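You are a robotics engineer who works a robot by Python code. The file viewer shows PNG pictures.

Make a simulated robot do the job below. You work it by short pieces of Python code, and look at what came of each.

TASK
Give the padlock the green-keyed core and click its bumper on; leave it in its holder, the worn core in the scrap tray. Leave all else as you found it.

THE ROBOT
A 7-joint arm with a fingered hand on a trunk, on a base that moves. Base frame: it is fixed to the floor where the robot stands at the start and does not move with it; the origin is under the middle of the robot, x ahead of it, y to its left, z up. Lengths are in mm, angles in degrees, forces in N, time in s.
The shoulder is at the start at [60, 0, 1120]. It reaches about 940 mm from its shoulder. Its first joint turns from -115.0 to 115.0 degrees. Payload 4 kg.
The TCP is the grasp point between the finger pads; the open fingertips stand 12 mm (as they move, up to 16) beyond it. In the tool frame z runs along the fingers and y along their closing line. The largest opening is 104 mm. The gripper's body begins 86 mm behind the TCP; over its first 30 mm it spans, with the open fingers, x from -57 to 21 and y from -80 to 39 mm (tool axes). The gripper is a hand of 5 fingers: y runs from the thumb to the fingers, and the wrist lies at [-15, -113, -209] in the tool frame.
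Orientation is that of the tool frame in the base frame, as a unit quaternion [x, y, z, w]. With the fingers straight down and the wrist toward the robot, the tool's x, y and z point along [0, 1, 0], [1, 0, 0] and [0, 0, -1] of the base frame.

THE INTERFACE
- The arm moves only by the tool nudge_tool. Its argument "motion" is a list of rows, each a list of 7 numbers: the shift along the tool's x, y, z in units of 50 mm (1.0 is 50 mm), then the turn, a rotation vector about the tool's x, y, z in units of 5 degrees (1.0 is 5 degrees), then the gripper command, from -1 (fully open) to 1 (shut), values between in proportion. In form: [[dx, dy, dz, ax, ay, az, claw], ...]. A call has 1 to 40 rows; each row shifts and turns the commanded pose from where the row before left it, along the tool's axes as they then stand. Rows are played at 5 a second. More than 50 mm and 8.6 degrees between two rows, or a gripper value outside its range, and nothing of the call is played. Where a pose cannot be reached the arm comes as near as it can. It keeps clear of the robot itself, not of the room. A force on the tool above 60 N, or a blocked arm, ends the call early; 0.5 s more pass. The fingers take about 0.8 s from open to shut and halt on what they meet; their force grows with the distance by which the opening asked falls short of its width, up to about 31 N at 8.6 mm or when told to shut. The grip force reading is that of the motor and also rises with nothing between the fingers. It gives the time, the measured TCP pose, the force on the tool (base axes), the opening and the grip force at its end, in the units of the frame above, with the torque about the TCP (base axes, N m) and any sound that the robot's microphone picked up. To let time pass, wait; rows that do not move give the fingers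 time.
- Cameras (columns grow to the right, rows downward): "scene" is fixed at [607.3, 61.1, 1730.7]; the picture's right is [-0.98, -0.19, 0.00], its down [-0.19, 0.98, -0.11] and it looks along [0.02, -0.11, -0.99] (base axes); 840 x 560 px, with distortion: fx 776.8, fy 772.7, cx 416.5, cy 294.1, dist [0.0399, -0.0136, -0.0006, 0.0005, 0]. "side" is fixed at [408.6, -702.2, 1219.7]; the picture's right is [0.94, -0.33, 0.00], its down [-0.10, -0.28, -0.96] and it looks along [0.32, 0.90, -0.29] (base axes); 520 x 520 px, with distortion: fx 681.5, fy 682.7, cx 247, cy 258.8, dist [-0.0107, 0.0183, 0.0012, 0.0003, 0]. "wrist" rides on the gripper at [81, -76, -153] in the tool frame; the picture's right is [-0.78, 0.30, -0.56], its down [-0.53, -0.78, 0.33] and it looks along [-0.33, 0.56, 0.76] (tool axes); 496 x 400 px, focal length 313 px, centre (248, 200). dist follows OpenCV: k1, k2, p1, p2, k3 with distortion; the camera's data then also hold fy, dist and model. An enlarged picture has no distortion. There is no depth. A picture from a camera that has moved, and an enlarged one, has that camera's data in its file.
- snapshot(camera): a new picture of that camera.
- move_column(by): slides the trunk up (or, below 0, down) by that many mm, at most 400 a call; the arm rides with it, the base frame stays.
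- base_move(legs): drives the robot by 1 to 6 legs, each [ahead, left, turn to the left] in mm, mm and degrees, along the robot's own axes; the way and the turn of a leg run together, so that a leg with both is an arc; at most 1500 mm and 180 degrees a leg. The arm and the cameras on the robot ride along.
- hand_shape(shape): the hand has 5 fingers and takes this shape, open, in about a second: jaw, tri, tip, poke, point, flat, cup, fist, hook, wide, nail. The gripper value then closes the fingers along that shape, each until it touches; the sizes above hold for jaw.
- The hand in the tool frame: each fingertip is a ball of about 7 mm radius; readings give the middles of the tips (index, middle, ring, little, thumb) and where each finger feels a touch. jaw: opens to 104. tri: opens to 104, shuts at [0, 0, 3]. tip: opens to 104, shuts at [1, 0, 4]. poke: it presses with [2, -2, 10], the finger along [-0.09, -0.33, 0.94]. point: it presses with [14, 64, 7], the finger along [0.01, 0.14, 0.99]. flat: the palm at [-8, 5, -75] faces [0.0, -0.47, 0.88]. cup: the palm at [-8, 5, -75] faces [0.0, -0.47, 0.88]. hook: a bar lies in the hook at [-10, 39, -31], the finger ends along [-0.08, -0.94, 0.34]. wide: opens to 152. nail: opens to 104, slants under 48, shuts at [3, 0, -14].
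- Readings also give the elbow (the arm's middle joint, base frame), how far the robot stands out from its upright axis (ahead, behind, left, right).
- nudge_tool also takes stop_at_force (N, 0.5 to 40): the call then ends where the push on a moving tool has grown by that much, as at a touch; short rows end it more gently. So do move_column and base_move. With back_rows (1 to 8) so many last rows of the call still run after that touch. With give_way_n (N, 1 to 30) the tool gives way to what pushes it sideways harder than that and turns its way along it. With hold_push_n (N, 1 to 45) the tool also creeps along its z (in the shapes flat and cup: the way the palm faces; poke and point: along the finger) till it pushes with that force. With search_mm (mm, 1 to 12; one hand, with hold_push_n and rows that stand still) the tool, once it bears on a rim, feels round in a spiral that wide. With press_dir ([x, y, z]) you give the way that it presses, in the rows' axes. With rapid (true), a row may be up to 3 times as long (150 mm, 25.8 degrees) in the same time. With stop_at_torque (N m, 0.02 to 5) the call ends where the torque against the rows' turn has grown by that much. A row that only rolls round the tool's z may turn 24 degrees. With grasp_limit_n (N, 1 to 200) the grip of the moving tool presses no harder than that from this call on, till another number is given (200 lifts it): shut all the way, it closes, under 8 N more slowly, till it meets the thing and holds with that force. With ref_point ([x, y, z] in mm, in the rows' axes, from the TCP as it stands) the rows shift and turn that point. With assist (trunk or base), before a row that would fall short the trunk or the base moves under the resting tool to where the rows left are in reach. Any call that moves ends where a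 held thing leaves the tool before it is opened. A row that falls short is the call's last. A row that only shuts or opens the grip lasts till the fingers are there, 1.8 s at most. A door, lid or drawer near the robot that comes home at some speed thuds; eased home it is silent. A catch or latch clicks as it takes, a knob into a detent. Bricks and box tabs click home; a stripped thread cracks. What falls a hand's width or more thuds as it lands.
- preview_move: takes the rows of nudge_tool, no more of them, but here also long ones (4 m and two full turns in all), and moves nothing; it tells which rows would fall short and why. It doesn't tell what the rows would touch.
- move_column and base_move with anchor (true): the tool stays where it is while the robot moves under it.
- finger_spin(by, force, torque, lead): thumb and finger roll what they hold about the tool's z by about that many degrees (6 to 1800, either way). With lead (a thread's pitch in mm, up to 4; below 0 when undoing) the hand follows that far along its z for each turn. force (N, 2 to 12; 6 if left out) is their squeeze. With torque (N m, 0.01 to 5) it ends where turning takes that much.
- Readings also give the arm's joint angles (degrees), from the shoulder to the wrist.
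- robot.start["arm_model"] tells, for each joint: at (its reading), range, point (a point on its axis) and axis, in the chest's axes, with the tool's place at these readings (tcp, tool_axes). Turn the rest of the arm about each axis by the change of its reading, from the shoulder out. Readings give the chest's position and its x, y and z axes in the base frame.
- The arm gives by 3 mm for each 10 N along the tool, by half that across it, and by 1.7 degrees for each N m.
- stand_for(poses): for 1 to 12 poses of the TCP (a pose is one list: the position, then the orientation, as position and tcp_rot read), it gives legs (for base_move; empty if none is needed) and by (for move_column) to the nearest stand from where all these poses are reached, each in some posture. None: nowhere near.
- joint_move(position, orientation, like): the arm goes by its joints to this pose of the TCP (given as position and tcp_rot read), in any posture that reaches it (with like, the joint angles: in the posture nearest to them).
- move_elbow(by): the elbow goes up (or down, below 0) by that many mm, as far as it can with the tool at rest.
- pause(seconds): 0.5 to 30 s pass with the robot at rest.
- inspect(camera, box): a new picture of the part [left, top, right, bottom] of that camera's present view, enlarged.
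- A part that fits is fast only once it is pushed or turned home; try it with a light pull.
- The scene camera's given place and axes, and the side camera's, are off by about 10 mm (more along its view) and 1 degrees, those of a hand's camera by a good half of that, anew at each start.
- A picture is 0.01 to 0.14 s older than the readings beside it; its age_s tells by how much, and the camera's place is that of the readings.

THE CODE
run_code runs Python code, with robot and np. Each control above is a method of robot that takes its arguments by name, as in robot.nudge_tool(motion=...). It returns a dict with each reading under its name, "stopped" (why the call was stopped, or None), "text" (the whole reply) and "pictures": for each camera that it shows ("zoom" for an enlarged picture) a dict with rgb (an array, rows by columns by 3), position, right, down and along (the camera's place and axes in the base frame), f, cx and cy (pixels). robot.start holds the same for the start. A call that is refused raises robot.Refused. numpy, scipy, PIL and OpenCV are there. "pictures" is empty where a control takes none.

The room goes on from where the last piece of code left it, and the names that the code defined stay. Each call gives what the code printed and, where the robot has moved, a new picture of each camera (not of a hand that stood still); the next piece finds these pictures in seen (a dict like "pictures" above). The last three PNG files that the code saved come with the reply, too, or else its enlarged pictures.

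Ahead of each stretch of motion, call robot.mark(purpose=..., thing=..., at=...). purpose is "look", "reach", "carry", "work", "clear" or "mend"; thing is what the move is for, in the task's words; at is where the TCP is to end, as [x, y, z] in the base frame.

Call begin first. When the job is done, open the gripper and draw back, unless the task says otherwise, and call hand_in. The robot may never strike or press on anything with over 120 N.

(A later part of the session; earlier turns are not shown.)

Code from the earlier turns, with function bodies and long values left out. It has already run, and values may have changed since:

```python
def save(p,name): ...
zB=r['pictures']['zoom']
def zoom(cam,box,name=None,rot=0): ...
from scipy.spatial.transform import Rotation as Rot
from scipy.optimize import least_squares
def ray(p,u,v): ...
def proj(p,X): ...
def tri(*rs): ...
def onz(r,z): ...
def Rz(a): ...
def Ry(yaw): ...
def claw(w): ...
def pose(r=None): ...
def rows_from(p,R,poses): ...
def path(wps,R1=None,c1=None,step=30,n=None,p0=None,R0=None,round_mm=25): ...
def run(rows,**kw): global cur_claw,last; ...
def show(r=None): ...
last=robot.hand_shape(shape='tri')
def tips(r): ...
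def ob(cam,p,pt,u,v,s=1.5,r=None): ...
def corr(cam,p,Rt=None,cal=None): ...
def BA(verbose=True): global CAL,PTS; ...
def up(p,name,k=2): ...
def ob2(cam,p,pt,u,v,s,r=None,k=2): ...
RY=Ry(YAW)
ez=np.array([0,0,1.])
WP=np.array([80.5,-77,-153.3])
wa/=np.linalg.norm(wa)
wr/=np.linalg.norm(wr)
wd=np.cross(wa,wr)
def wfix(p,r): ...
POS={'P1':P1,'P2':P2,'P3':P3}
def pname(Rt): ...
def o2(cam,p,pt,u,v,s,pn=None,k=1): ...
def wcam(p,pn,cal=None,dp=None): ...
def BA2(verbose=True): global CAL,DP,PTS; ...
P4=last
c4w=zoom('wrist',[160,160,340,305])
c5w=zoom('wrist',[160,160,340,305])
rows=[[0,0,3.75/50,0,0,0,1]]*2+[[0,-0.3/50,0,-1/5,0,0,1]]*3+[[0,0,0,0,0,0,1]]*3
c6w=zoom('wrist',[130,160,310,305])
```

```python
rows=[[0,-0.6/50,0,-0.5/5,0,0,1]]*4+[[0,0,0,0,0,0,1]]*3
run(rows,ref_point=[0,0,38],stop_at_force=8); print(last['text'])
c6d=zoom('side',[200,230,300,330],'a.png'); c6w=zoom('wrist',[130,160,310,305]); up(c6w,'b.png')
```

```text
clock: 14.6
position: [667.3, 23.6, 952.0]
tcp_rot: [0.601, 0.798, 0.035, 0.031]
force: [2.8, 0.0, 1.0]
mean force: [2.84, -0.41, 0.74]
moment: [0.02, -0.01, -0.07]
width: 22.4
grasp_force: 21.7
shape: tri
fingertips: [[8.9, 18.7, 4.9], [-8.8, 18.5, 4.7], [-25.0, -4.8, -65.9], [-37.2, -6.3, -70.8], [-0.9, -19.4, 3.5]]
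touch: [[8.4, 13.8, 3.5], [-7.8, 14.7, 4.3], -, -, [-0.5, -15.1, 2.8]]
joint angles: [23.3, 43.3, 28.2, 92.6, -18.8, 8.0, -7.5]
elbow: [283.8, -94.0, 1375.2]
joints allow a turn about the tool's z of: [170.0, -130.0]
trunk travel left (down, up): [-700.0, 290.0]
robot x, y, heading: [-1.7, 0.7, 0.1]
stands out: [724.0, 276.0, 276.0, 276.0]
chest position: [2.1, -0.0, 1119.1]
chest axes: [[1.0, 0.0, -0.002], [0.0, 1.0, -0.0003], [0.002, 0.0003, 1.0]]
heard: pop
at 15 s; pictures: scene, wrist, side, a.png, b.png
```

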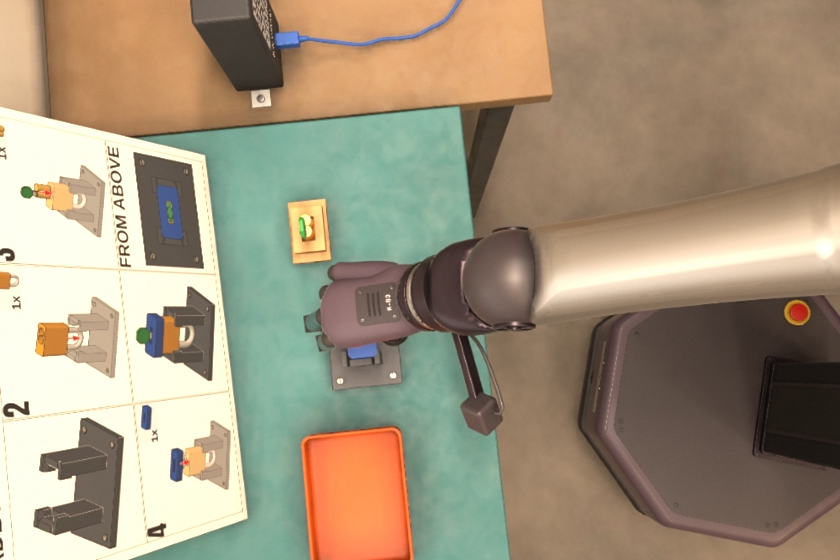

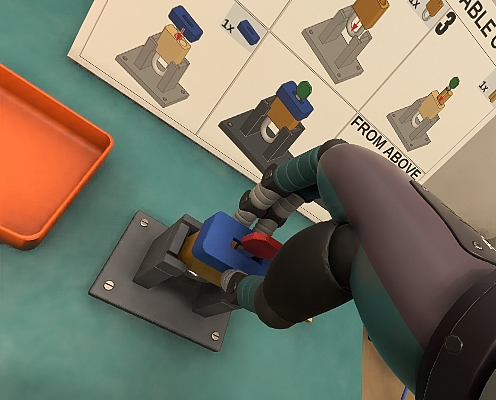

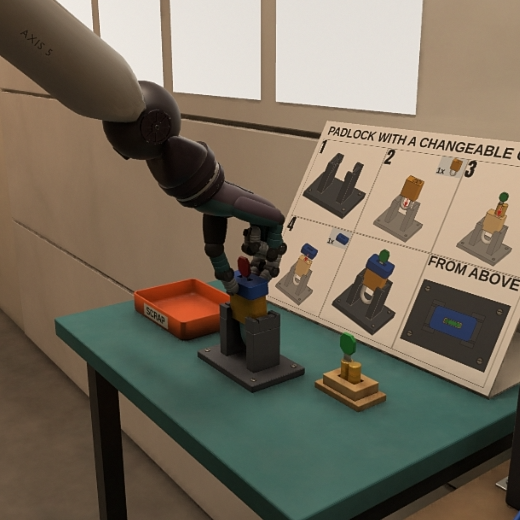

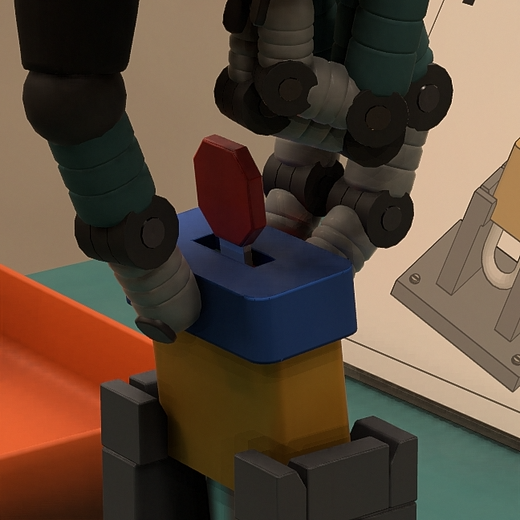

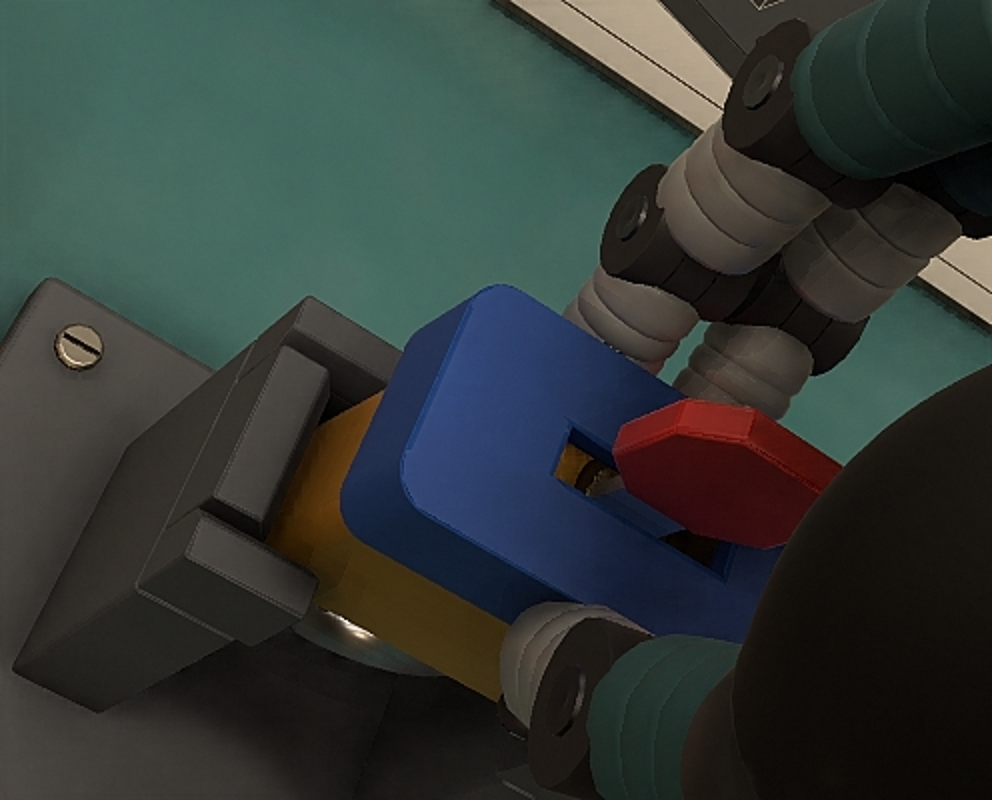

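```python
rows=[[0,0.6/50,0,0.5/5,0,0,1]]*4+[[0,0.3/50,0,1/5,0,0,1]]*3+[[0,0,-1.5/50,0,0,0,1]]*2+[[0,0,0,0,0,0,1]]*2
run(rows,ref_point=[0,0,38]); print(last['text'])
c7d=zoom('side',[200,230,300,330],'a.png'); c7w=zoom('wrist',[130,160,310,305]); up(c7w,'b.png')
```

```text
clock: 16.9
position: [673.1, 23.4, 955.5]
tcp_rot: [0.599, 0.801, -0.001, 0.004]
force: [-0.4, -0.9, -0.1]
mean force: [0.08, -0.04, 0.07]
moment: [0.0, 0.03, -0.01]
width: 22.3
grasp_force: 22.2
shape: tri
fingertips: [[9.4, 18.2, 3.8], [-8.3, 18.5, 4.7], [-25.0, -4.8, -65.9], [-37.2, -6.3, -70.8], [-0.4, -20.0, 2.4]]
touch: [[9.2, 13.6, 3.8], [-8.2, 14.3, 4.3], -, -, [-0.5, -14.7, 2.8]]
joint angles: [21.1, 44.5, 27.5, 87.1, -18.7, 17.0, -7.1]
elbow: [288.4, -89.2, 1367.7]
joints allow a turn about the tool's z of: [150.0, -110.0]
trunk travel left (down, up): [-700.0, 290.0]
robot x, y, heading: [-1.7, 0.7, 0.1]
stands out: [732.0, 276.0, 276.0, 276.0]
chest position: [1.9, -0.0, 1119.1]
chest axes: [[1.0, 0.0, -0.0019], [0.0, 1.0, -0.0004], [0.0019, 0.0004, 1.0]]
at 17 s; pictures: scene, wrist, side, a.png, b.png
```

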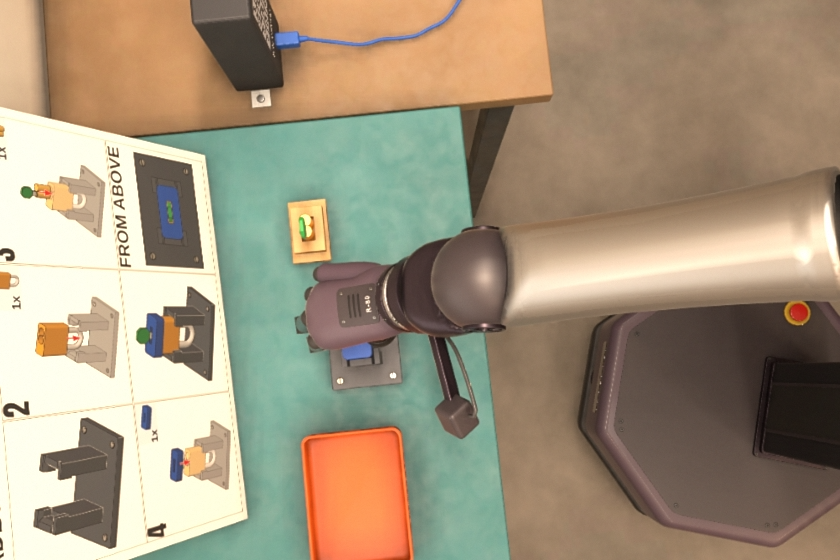

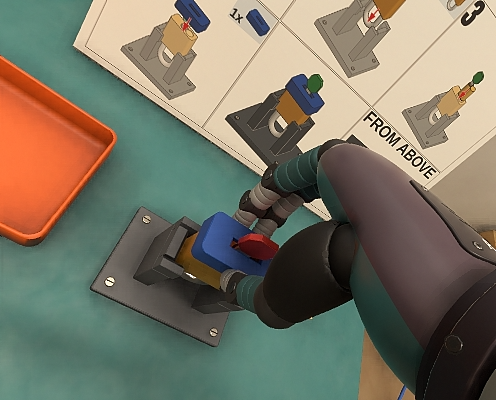

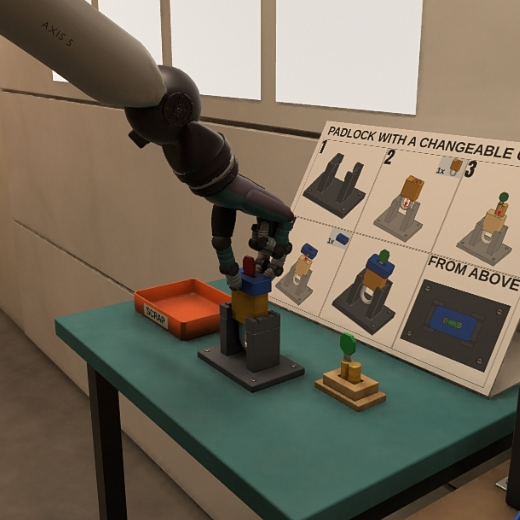

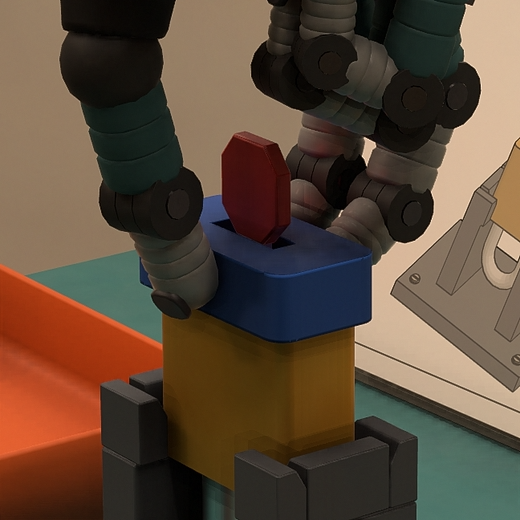

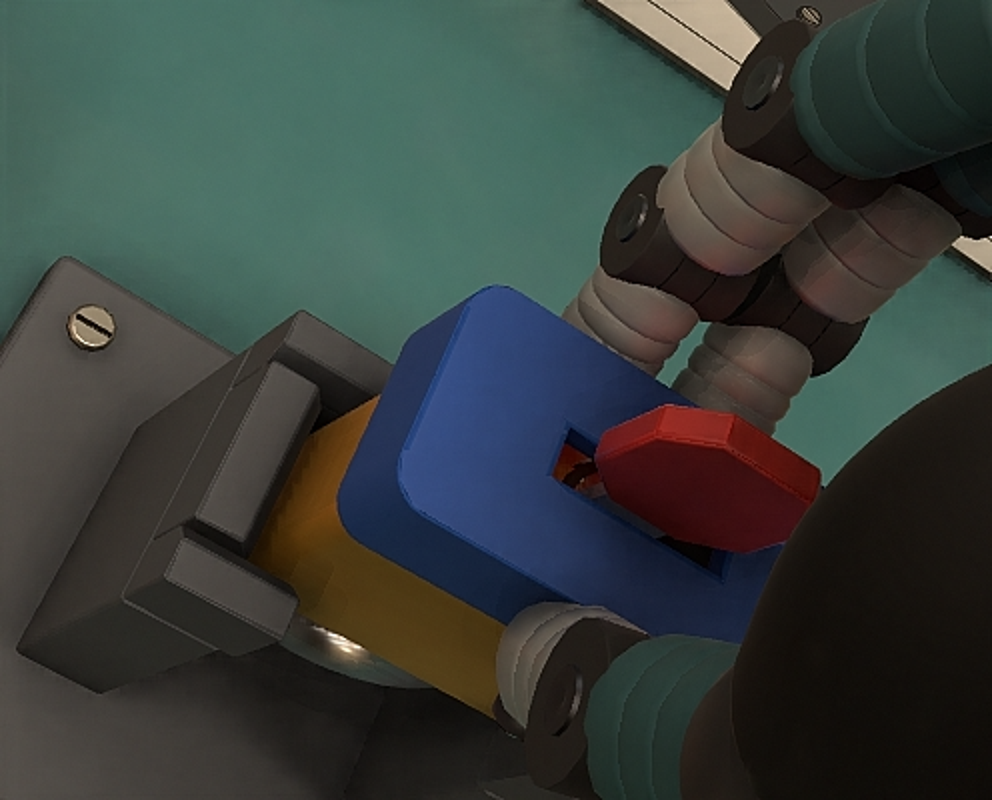

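```python
robot.mark(purpose='carry',thing='bumper',at=[673,25,1003])
rows=[[0,0.4/50,-1/50,0,0,0,1]]+[[0,0,-2/50,0,0,0,1]]*2+[[0,0,-4/50,0,0,0,1]]*4
run(rows,stop_at_force=4); print(last['text'])
c8d=zoom('side',[200,215,300,315],'a.png'); c8w=zoom('wrist',[130,160,310,305]); up(c8w,'b.png')
```

```text
clock: 18.9
position: [673.5, 25.3, 976.0]
tcp_rot: [0.599, 0.801, 0.0, 0.005]
force: [0.2, 0.4, 0.0]
moment: [0.01, -0.01, 0.02]
width: 22.3
grasp_force: 22.1
shape: tri
fingertips: [[9.4, 18.2, 3.8], [-8.3, 18.5, 4.7], [-25.0, -4.8, -65.9], [-37.2, -6.3, -70.8], [0.5, -20.1, 3.3]]
touch: [[8.2, 14.5, 4.3], [-8.0, 14.0, 3.0], -, -, [1.7, -15.0, 3.0]]
joint angles: [21.8, 42.7, 28.7, 86.4, -18.0, 19.4, -7.5]
elbow: [279.5, -90.1, 1377.5]
joints allow a turn about the tool's z of: [150.0, -110.0]
trunk travel left (down, up): [-700.0, 290.0]
robot x, y, heading: [-1.7, 0.7, 0.1]
stands out: [733.0, 276.0, 276.0, 276.0]
chest position: [1.8, -0.0, 1119.1]
chest axes: [[1.0, 0.0, -0.0018], [0.0, 1.0, -0.0004], [0.0018, 0.0004, 1.0]]
at 19 s; pictures: scene, wrist, side, a.png, b.png
```

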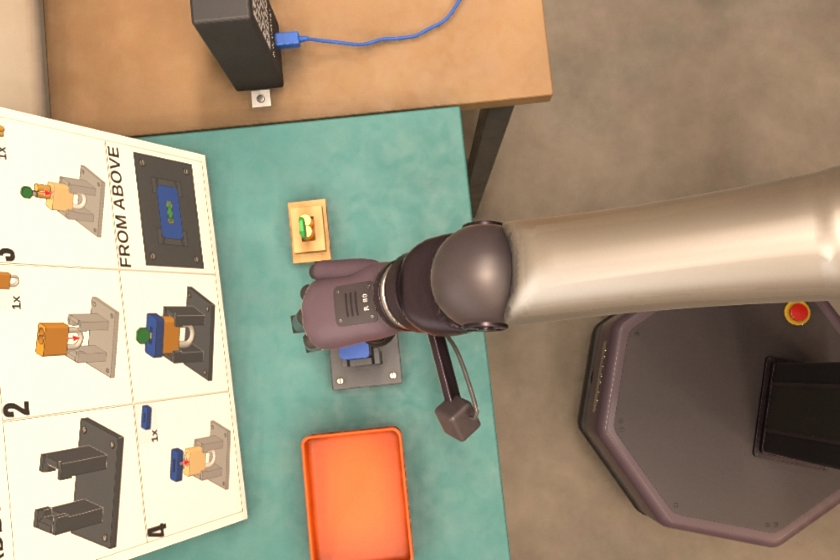

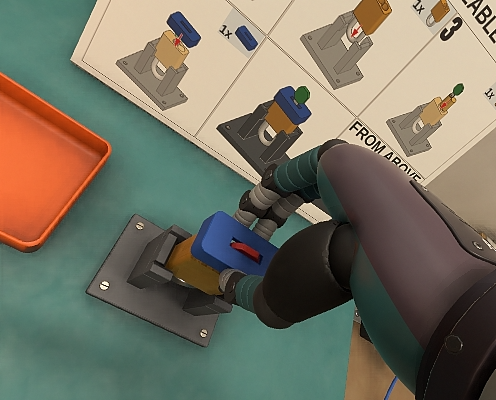

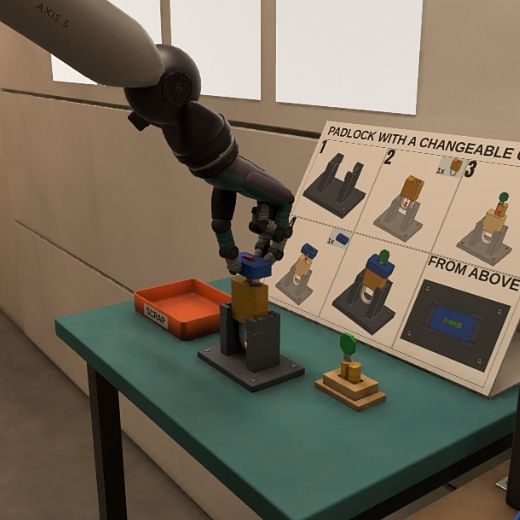

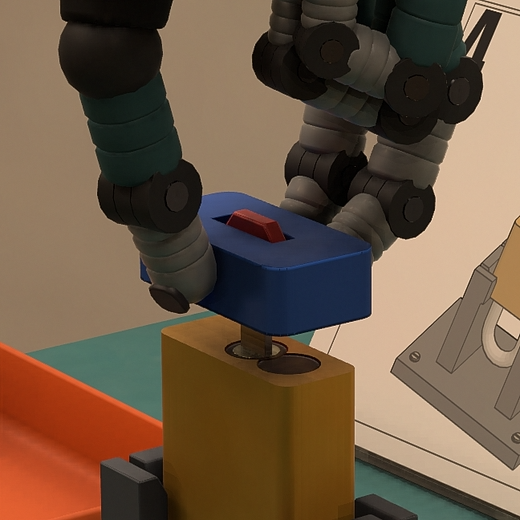

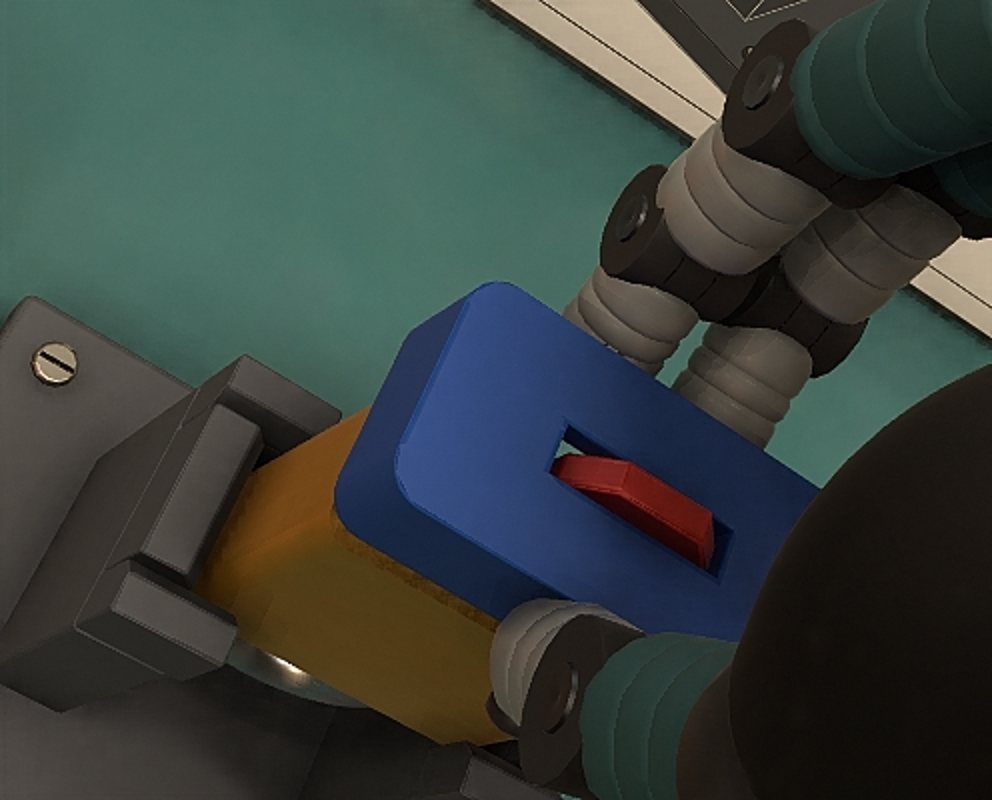

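```python
U=RY[:,0]; V=RY[:,1]; C=np.array([672.4,25.0,0])
cmd=[np.array([673.0,25.0,975.5]),RY.copy()]
def go(wps,R1=None,w=None,step=30,n=None,round_mm=25,extra=0,**kw):
    c1=None if w is None else claw(w)
    rows=path(wps,R1 if R1 is not None else cmd[1],c1,step=step,n=n,p0=cmd[0],R0=cmd[1],round_mm=round_mm)
    rows+=[[0,0,0,0,0,0,rows[-1][6]]]*extra
    r=run(rows,**kw)
    if r['stopped']: cmd[0]=pose()[0]
    else: cmd[0]=np.array(wps[-1],float)
    if R1 is not None: cmd[1]=R1
    show(); 
    for l in r['text'].split('\n'):
        if l.startswith(('heard','mean force','touch','stopped','fingertips')) or ':' not in l: print('  ',l)
    return r
BP=C-115*U-40*V; print(BP)
robot.mark(purpose='carry',thing='bumper',at=[*BP[:2],855])
go([cmd[0]*[1,1,0]+ez*1018,BP+ez*1005,BP+ez*866],step=28,round_mm=22)
c9d=zoom('side',[260,320,400,460],'a.png'); c9w=zoom('wrist',[130,160,310,305]); up(c9w,'b.png')
c9s=zoom('side',[215,245,285,315],'c.png')
```

```text
[666.28 -96.6    0.  ]
pos [668.  -98.9 866.4] yaw 16.42 zaxis [  0.23   0.11 -57.3 ] F [0.1, 0.0, -0.1] M [-0.02, -0.04, -0.01] w 22.3 g 22.1 stopped None
   fingertips: [[9.4, 18.2, 3.8], [-8.3, 18.5, 4.7], [-25.0, -4.8, -65.9], [-37.2, -6.3, -70.8], [0.5, -20.1, 3.3]]
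   touch: [[8.6, 14.0, 4.3], [-7.9, 13.4, 3.9], -, -, [0.9, -14.7, 3.5]]
at 22 s; pictures: scene, wrist, side, a.png, b.png, c.png
```

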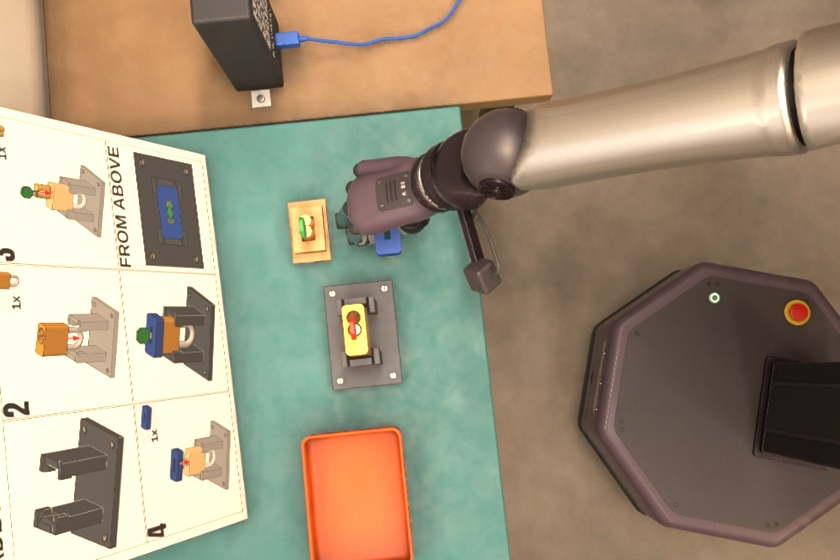

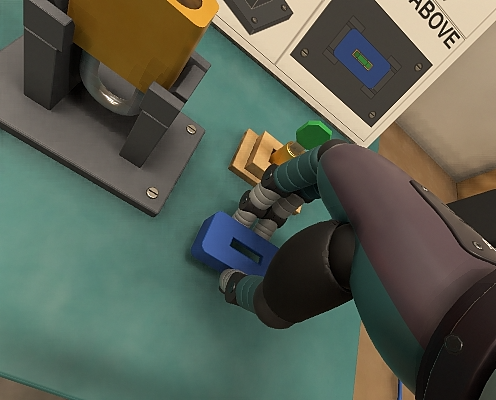

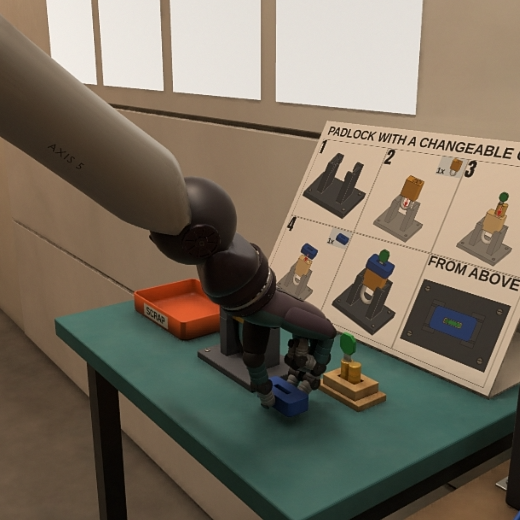

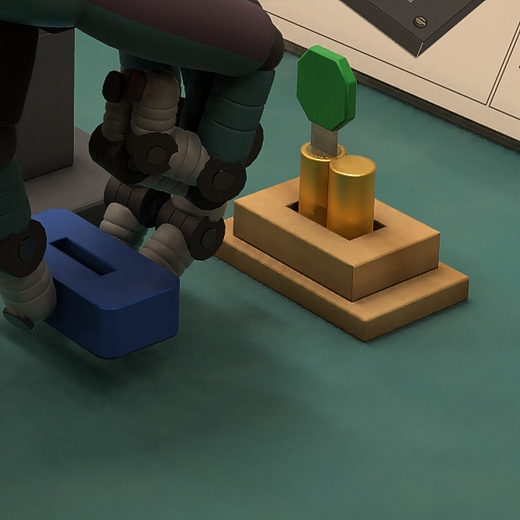

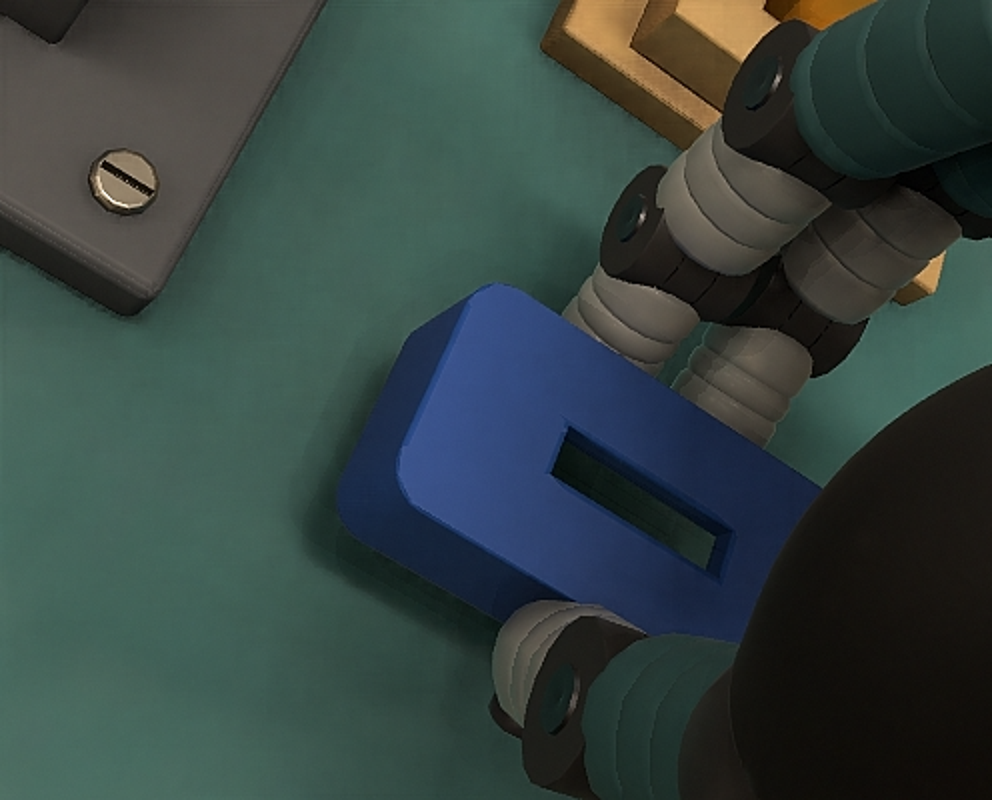

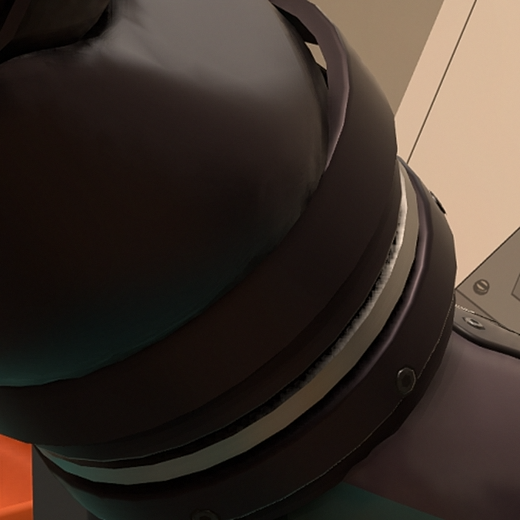

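```python
P9=last; POS['P9']=P9
c9g=zoom('wrist',[225,105,345,202]); up(c9g,'a.png')
c9t=zoom('scene',[320,285,400,370],'b.png')
c9h=zoom('wrist',[110,105,230,202]); up(c9h,'c.png')
robot.mark(purpose='carry',thing='bumper',at=[*BP[:2],854])
go([BP+ez*850],n=10,stop_at_force=2.5)
```

```text
pos [668.  -98.2 852.7] yaw 16.42 zaxis [  0.14   0.18 -57.3 ] F [0.1, 0.3, 0.5] M [0.01, -0.03, -0.02] w 22.4 g 22.0 stopped stopped in row 10: the force on the tool changed by as much as was asked; the commanded pose now lies on the row's line, as far along as the tool got
   fingertips: [[9.4, 18.2, 3.8], [-8.3, 18.5, 4.7], [-25.0, -4.8, -65.9], [-37.2, -6.3, -70.8], [0.5, -20.1, 3.3]]
   touch: [[9.2, 14.1, 4.0], [-7.4, 13.7, 3.7], -, -, [0.8, -14.8, 3.4]]
   stopped in row 10: the force on the tool changed by as much as was asked; the commanded pose now lies on the row's line, as far along as the tool got
at 25 s; pictures: scene, wrist, side, a.png, b.png, c.png
```

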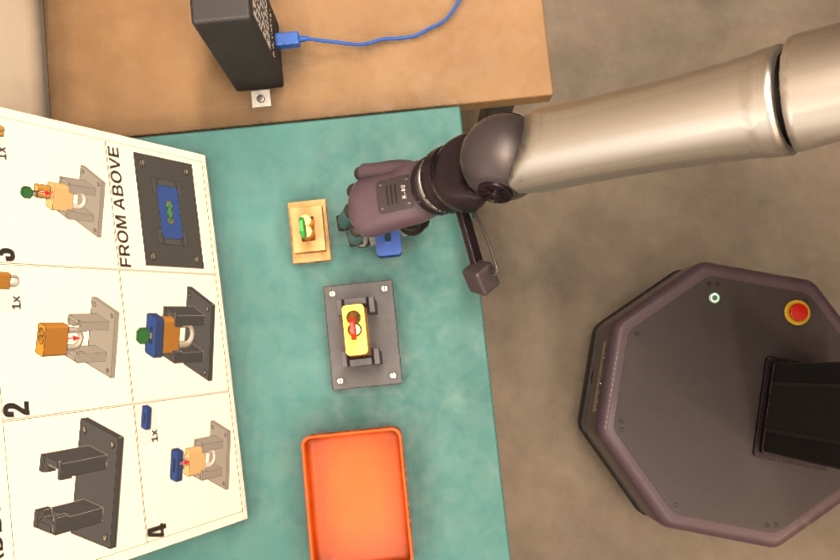

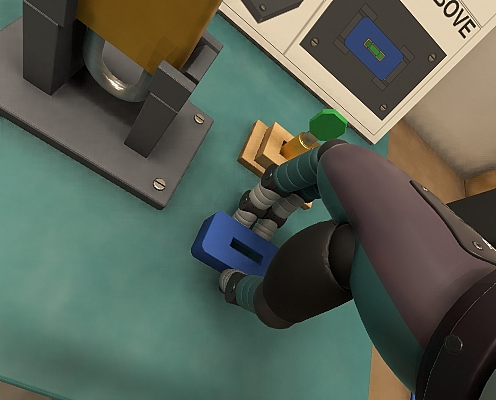

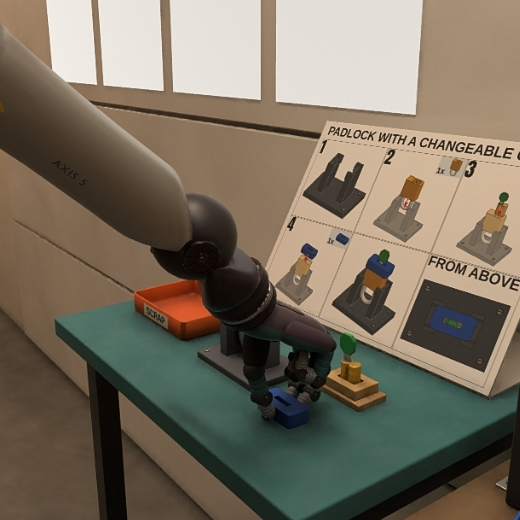

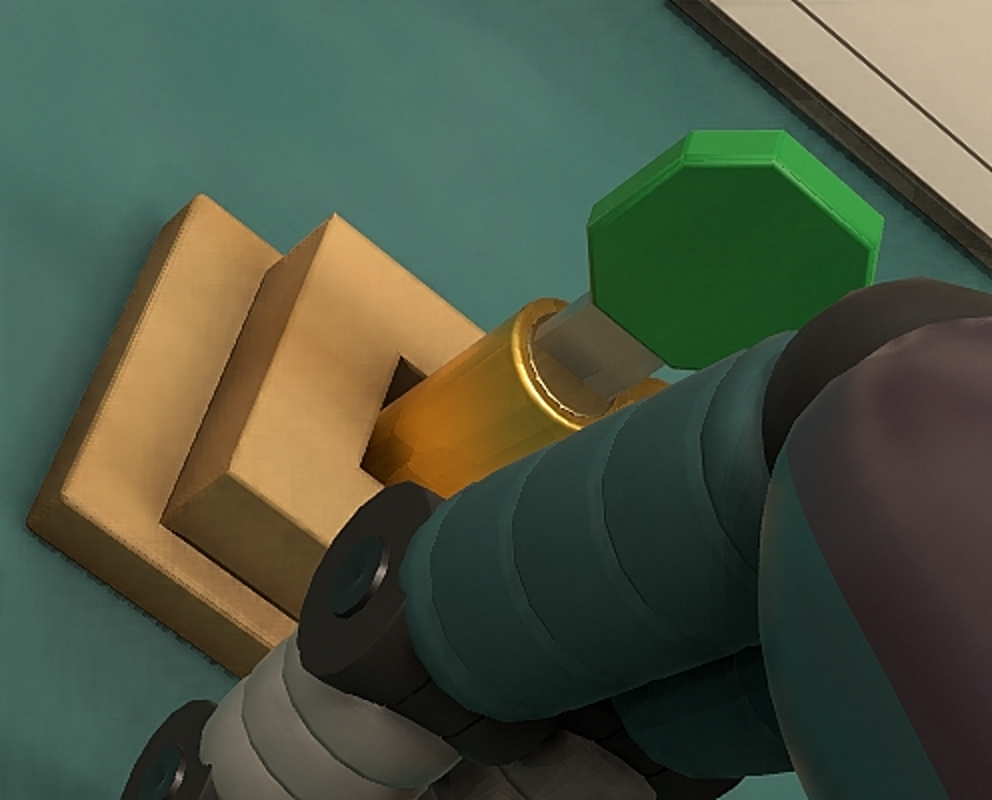

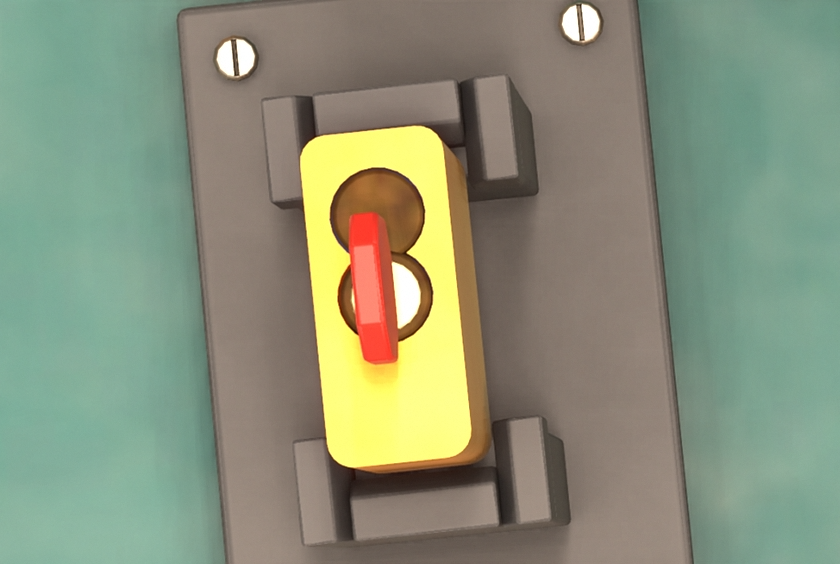

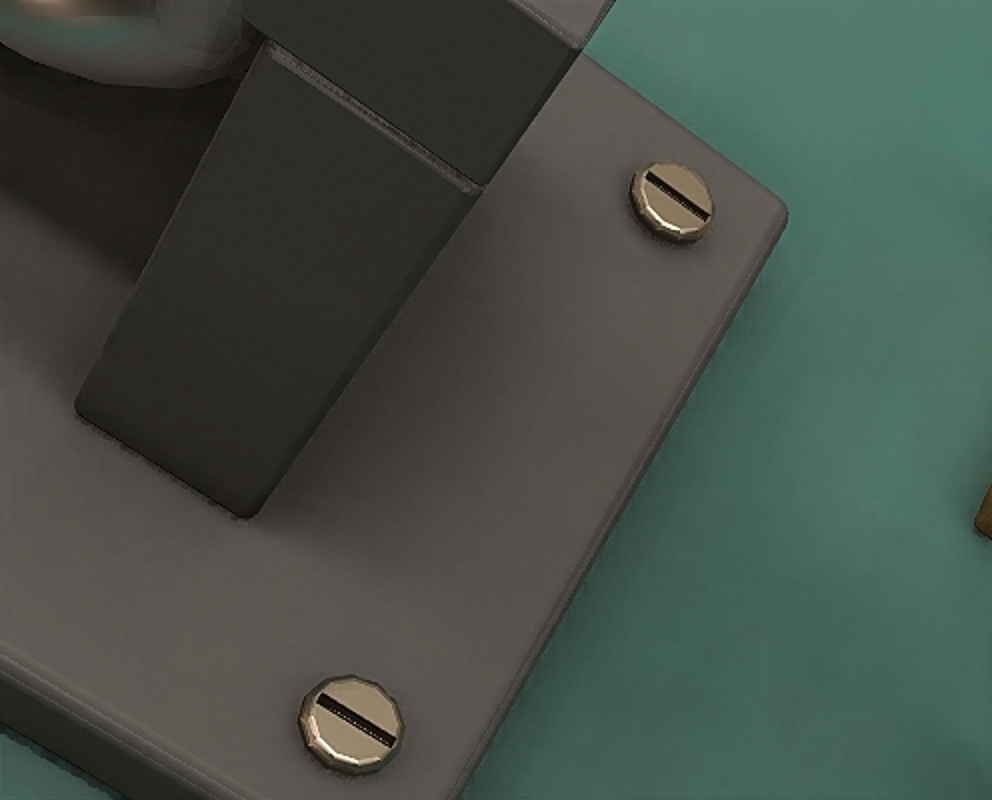

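```python
P10=last; POS['P10']=P10
cmd[0]=BP+ez*852.5
o2('wrist',c9h,'sNR',353,721,0.7,'P9',2); o2('wrist',c9h,'sFR',677,197,0.7,'P9',2)
o2('wrist',c9g,'bNL',232,473,1.5,'P9',2); o2('wrist',c9g,'gtop',826,192,3,'P9',2)
o2('wrist',c9g,'bFL',336,213,1.5,'P9',2); o2('scene',zB,'bFL',321,427,3)
c10=zoom('wrist',[110,100,230,197]); up(c10,'a.png')
BA2()
print('body corners / holes on z=951.5')
q=corr('scene',c9t)
for uv in [(377.5,214),(385.5,296),(370,288)]:
    for z in (951.5,982.3):
        X=onz(ray(q,*uv),z); print(uv,z,X,(X-C)@U,(X-C)@V)
print(q['f']/np.linalg.norm(q['position']-[672,25,951]))
```

```text
scene [-4.24 -5.12  1.89  0.42 -0.01 -0.38]
side [10.49  2.87 -0.76 -0.12  0.49  0.08]
wrist [  1.65  -5.73 -10.7    0.5    0.07  -0.09]
P1 [-0.1  -0.06  0.14  0.03 -0.05 -0.01]
P2 [-0.25  0.33  0.03  0.02  0.11 -0.03]
P3 [ 0.57 -1.4  -0.06 -0.05 -0.05 -0.  ]
P9 [-0.18  0.71 -0.12 -0.02  0.01  0.05]
bFL [765.25 -52.32 861.07] +- [1.05 0.69 1.1 ]
bFR [ 780.14 -102.65  860.62] +- [0.98 0.84 1.06]
bNL [731.02 -62.77 860.79] +- [0.83 0.64 0.89]
bNR [ 745.6  -112.46  860.6 ] +- [0.91 0.81 1.02]
globe [757.4  -88.83 880.36] +- [0.89 0.76 0.96]
gtop [753.93 -76.29 912.35] +- [0.82 0.68 0.83]
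redtop [672.82  24.28 982.21] +- [0.67 0.66 0.76]
sFL [687.38  80.59 851.31] +- [0.83 0.69 1.47]
sFR [715.32 -15.24 852.15] +- [0.76 0.62 0.79]
sNL [629.84  63.74 852.02] +- [0.66 0.65 0.81]
sNR [657.79 -32.05 852.07] +- [0.63 0.58 0.78]
slotFL [672.71  37.51 953.99] +- [0.65 0.59 0.76]
slotNL [666.19  35.47 954.08] +- [0.61 0.58 0.68]
slotNR [672.63  11.41 954.63] +- [0.59 0.57 0.65]
holder centre [672.58  24.26 851.89] slot centre [672.67  24.46 954.31]
99.78515524450081 16.262443482765477
body corners / holes on z=951.5
(377.5, 214) 951.5 [676.7   12.53 951.5 ] -13.177825574357362 0.631232159376661
(377.5, 214) 982.3 [673.8   14.24 982.3 ] -10.71815467405645 -1.6752712494577682
(385.5, 296) 951.5 [673.13  24.6  951.5 ] -0.5865270237005069 0.5904646502902886
(385.5, 296) 982.3 [670.37  25.84 982.3 ] 1.3766426437810488 -1.7144312104077177
(370, 288) 951.5 [675.69  23.83 951.5 ] -2.041698540816925 2.8263053195355514
(370, 288) 982.3 [672.82  25.1  982.3 ] -0.021148417355775165 0.43324558565150295
6.532175553218778
at 25 s; pictures: a.png
```

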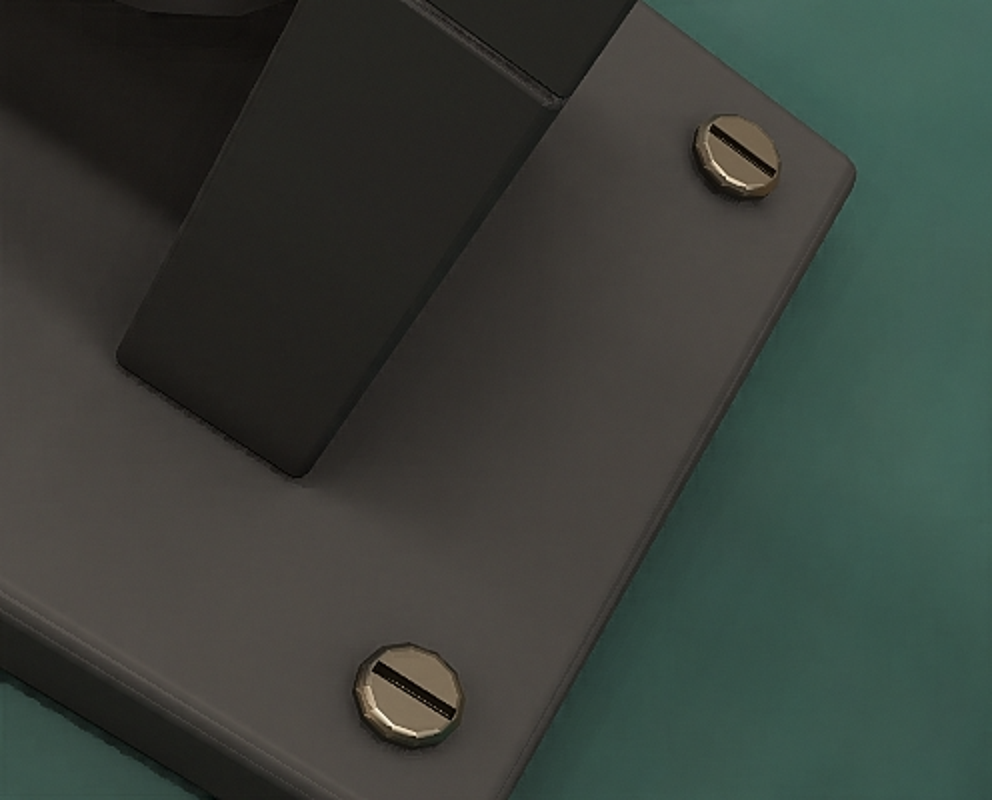

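```python
robot.mark(purpose='clear',thing='bumper',at=[*BP[:2],880])
run([[0,0,0,0,0,0,claw(40)],[0,0,0,0,0,0,claw(40)]]); show()
BPz=852.5
KR=np.array([672.8,24.7,0])+np.array([-0.4,0.8,0])   # cmd frame
robot.mark(purpose='reach',thing='worn core (red key)',at=[672.8,24.7,975])
go([BP+ez*1000,KR+ez*1012,KR+ez*974.5],w=26,step=30,round_mm=45)
P11=last; POS['P11']=P11
c11d=zoom('side',[205,225,295,315],'a.png'); c11w=zoom('wrist',[170,170,310,283]); up(c11w,'b.png'); c11s=zoom('scene',[340,190,430,270],'c.png')
```

```text
pos [667.2 -97.5 852.4] yaw 16.42 zaxis [  0.07   0.09 -57.3 ] F [0.4, -1.0, 0.4] M [-0.01, 0.04, -0.02] w 40.4 g 0.1 stopped None
pos [673.3  25.1 974.8] yaw 16.42 zaxis [  0.23   0.11 -57.3 ] F [0.6, -0.3, 0.0] M [0.01, 0.02, -0.01] w 25.6 g 0.0 stopped None
   fingertips: [[8.9, 19.8, 3.5], [-8.7, 20.7, 3.8], [-25.3, -6.3, -55.3], [-36.2, -8.0, -61.7], [0.1, -20.8, 3.2]]
at 30 s; pictures: scene, wrist, side, a.png, b.png, c.png
```

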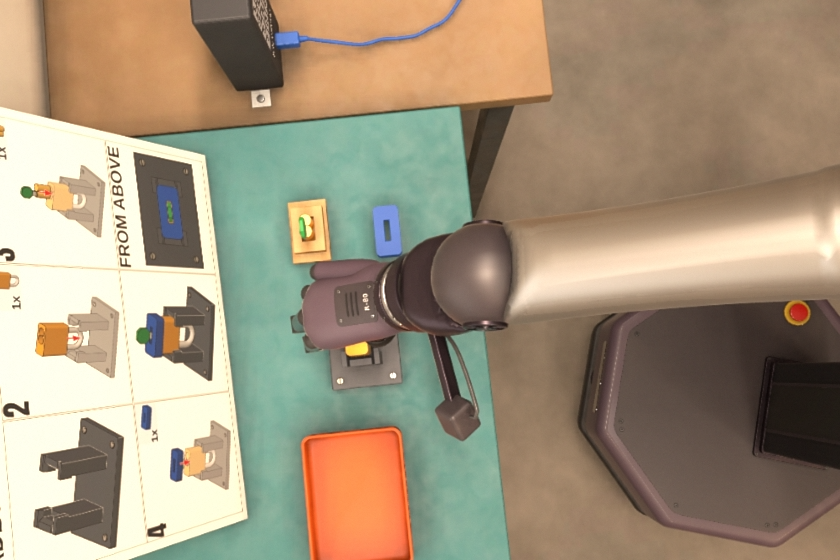

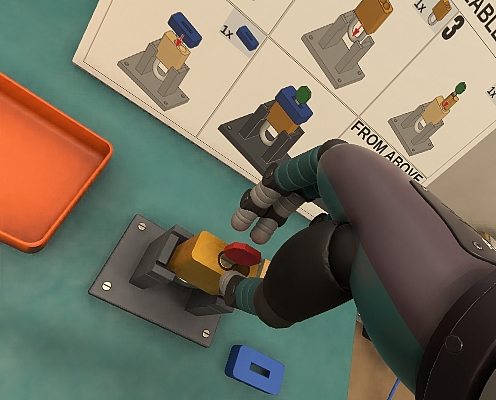

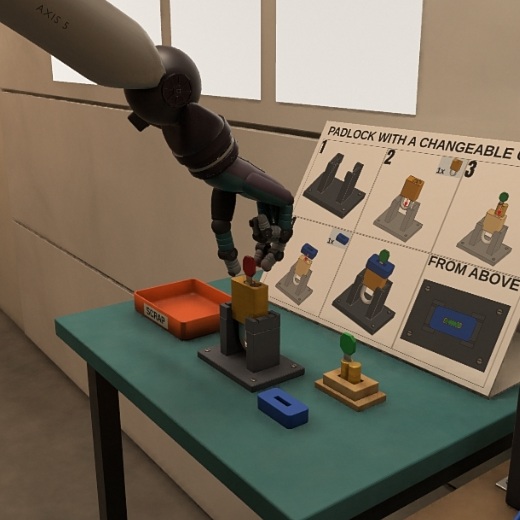

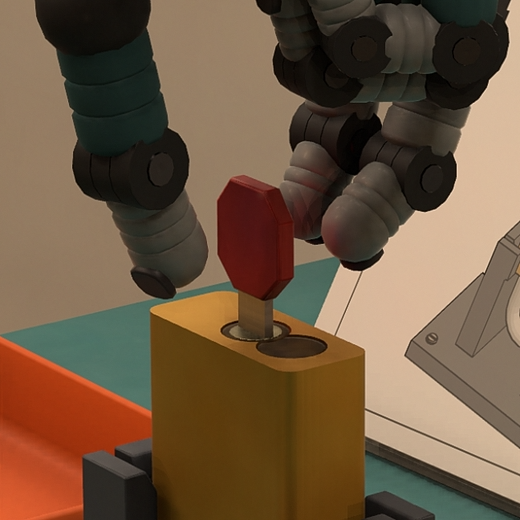

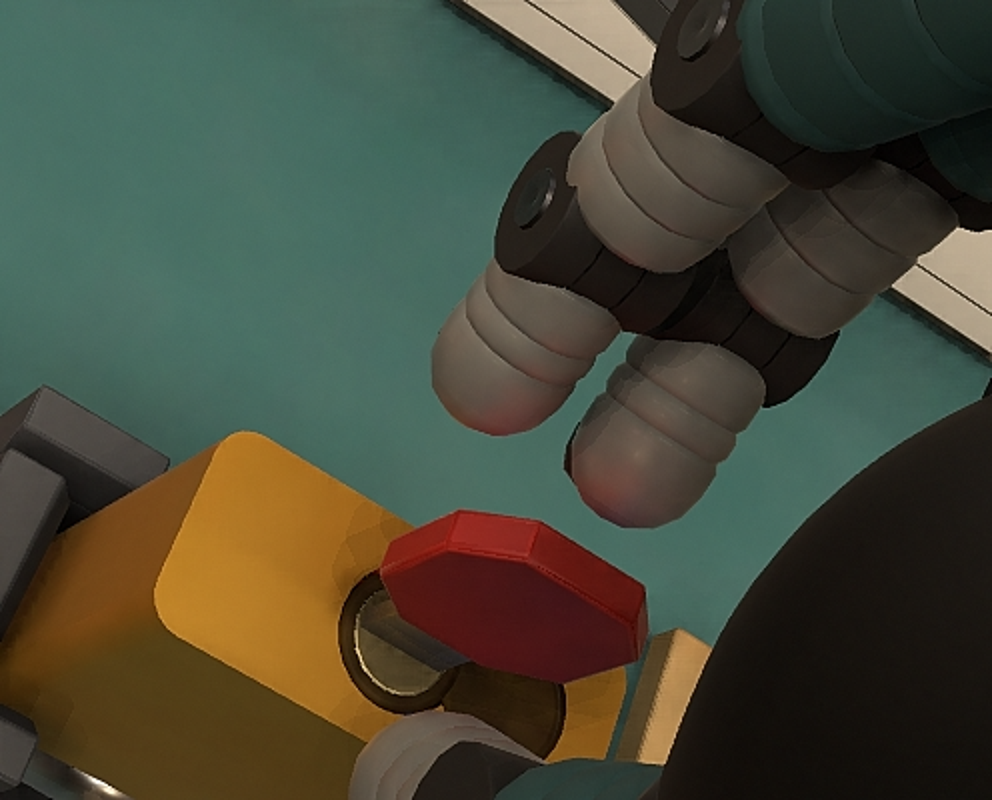

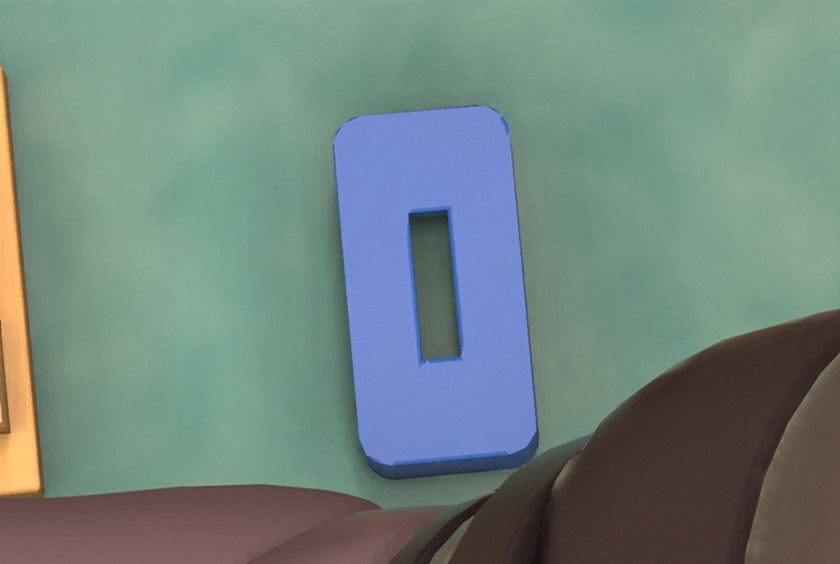

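```python
def tcam(p):
    q={k:v for k,v in p.items() if k!='rgb'}
    q['position']=WP.copy(); q['along']=wa; q['right']=wr; q['down']=wd
    return corr('wrist',q,np.eye(3))
def octo(w):
    a=w/2;b=a*np.tan(np.pi/8)
    # tool-like axes: x left, z down.  order: TL, TR, RU, RL, BR, BL, LL, LU
    return np.array([[b,0,-a],[-b,0,-a],[-a,0,-b],[-a,0,b],[-b,0,a],[b,0,a],[a,0,b],[a,0,-b]])
ON=['TL','TR','RU','RL','BR','BL','LL','LU']
def fitkey(obs,w=22,t=5,free=False,x0=None,rs=3):
    def model(x,n):
        ww,tt=(x[6],x[7]) if free else (w,t)
        P=octo(ww)[ON.index(n[1:])]+[0,-tt/2 if n[0]=='n' else tt/2,0]
        return x[:3]+Rot.from_rotvec(x[3:6],degrees=True).apply(P)
    def f(x):
        r=[]
        for q,k,d,s in obs:
            for n,uv in d.items(): r+=list((proj(q,model(x,n))*k+(k-1)/2-uv)/s)
        return np.r_[r,x[3:6]/rs]
    s=least_squares(f,np.r_[x0 if x0 is not None else [0,0,3],0,0,0,w,t][:8 if free else 6])
    print('key',s.x,'rms',np.sqrt(np.mean(s.fun**2)).round(2)); return s.x
def totool(q,r,dp=np.zeros(3)):
    t,R=pose(r); t=t+dp; q=dict(q); q['position']=R.T@(q['position']-t)
    for k in ['right','down','along']: q[k]=R.T@q[k]
    return q
dw={'nTL':(531,562),'nTR':(632,623),'fTL':(540,521),'fTR':(645,586),'nLU':(447,552),'fLU':(459,511),'nLL':(382,574),'nBL':(397,612),'nRL':(566,682),'nRU':(640,660)}
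ds={'nTL':(231,179),'nTR':(261,192),'fTL':(247,176),'fTR':(278,188),'nLU':(217,205),'nLL':(217,250),'nRU':(277,221),'nRL':(277,280),'fRU':(293,217),'fRL':(294,277),'nBR':(261,301)}
fitkey([(tcam(c11w),2,dw,2),(totool(corr('side',c11d),P11),1,ds,2)],free=True)
fitkey([(tcam(c11w),2,dw,2)],w=22,t=5)
print([proj(tcam(c11w),t)*2+.5 for t in P11['fingertips']])
```

```text
key [-0.92 -0.33  3.91  0.83  1.29 -0.78 22.8   3.78] rms 2.86
key [ 0.81 -1.49  0.45 -0.33  2.3  -2.21] rms 3.71
[array([501.63, 362.66]), array([644.77, 448.77]), array([1191.3,  674.7]), array([1360.62,  751.9 ]), array([434.86, 802.17])]
at 30 s; pictures: none, as the robot has not moved
```

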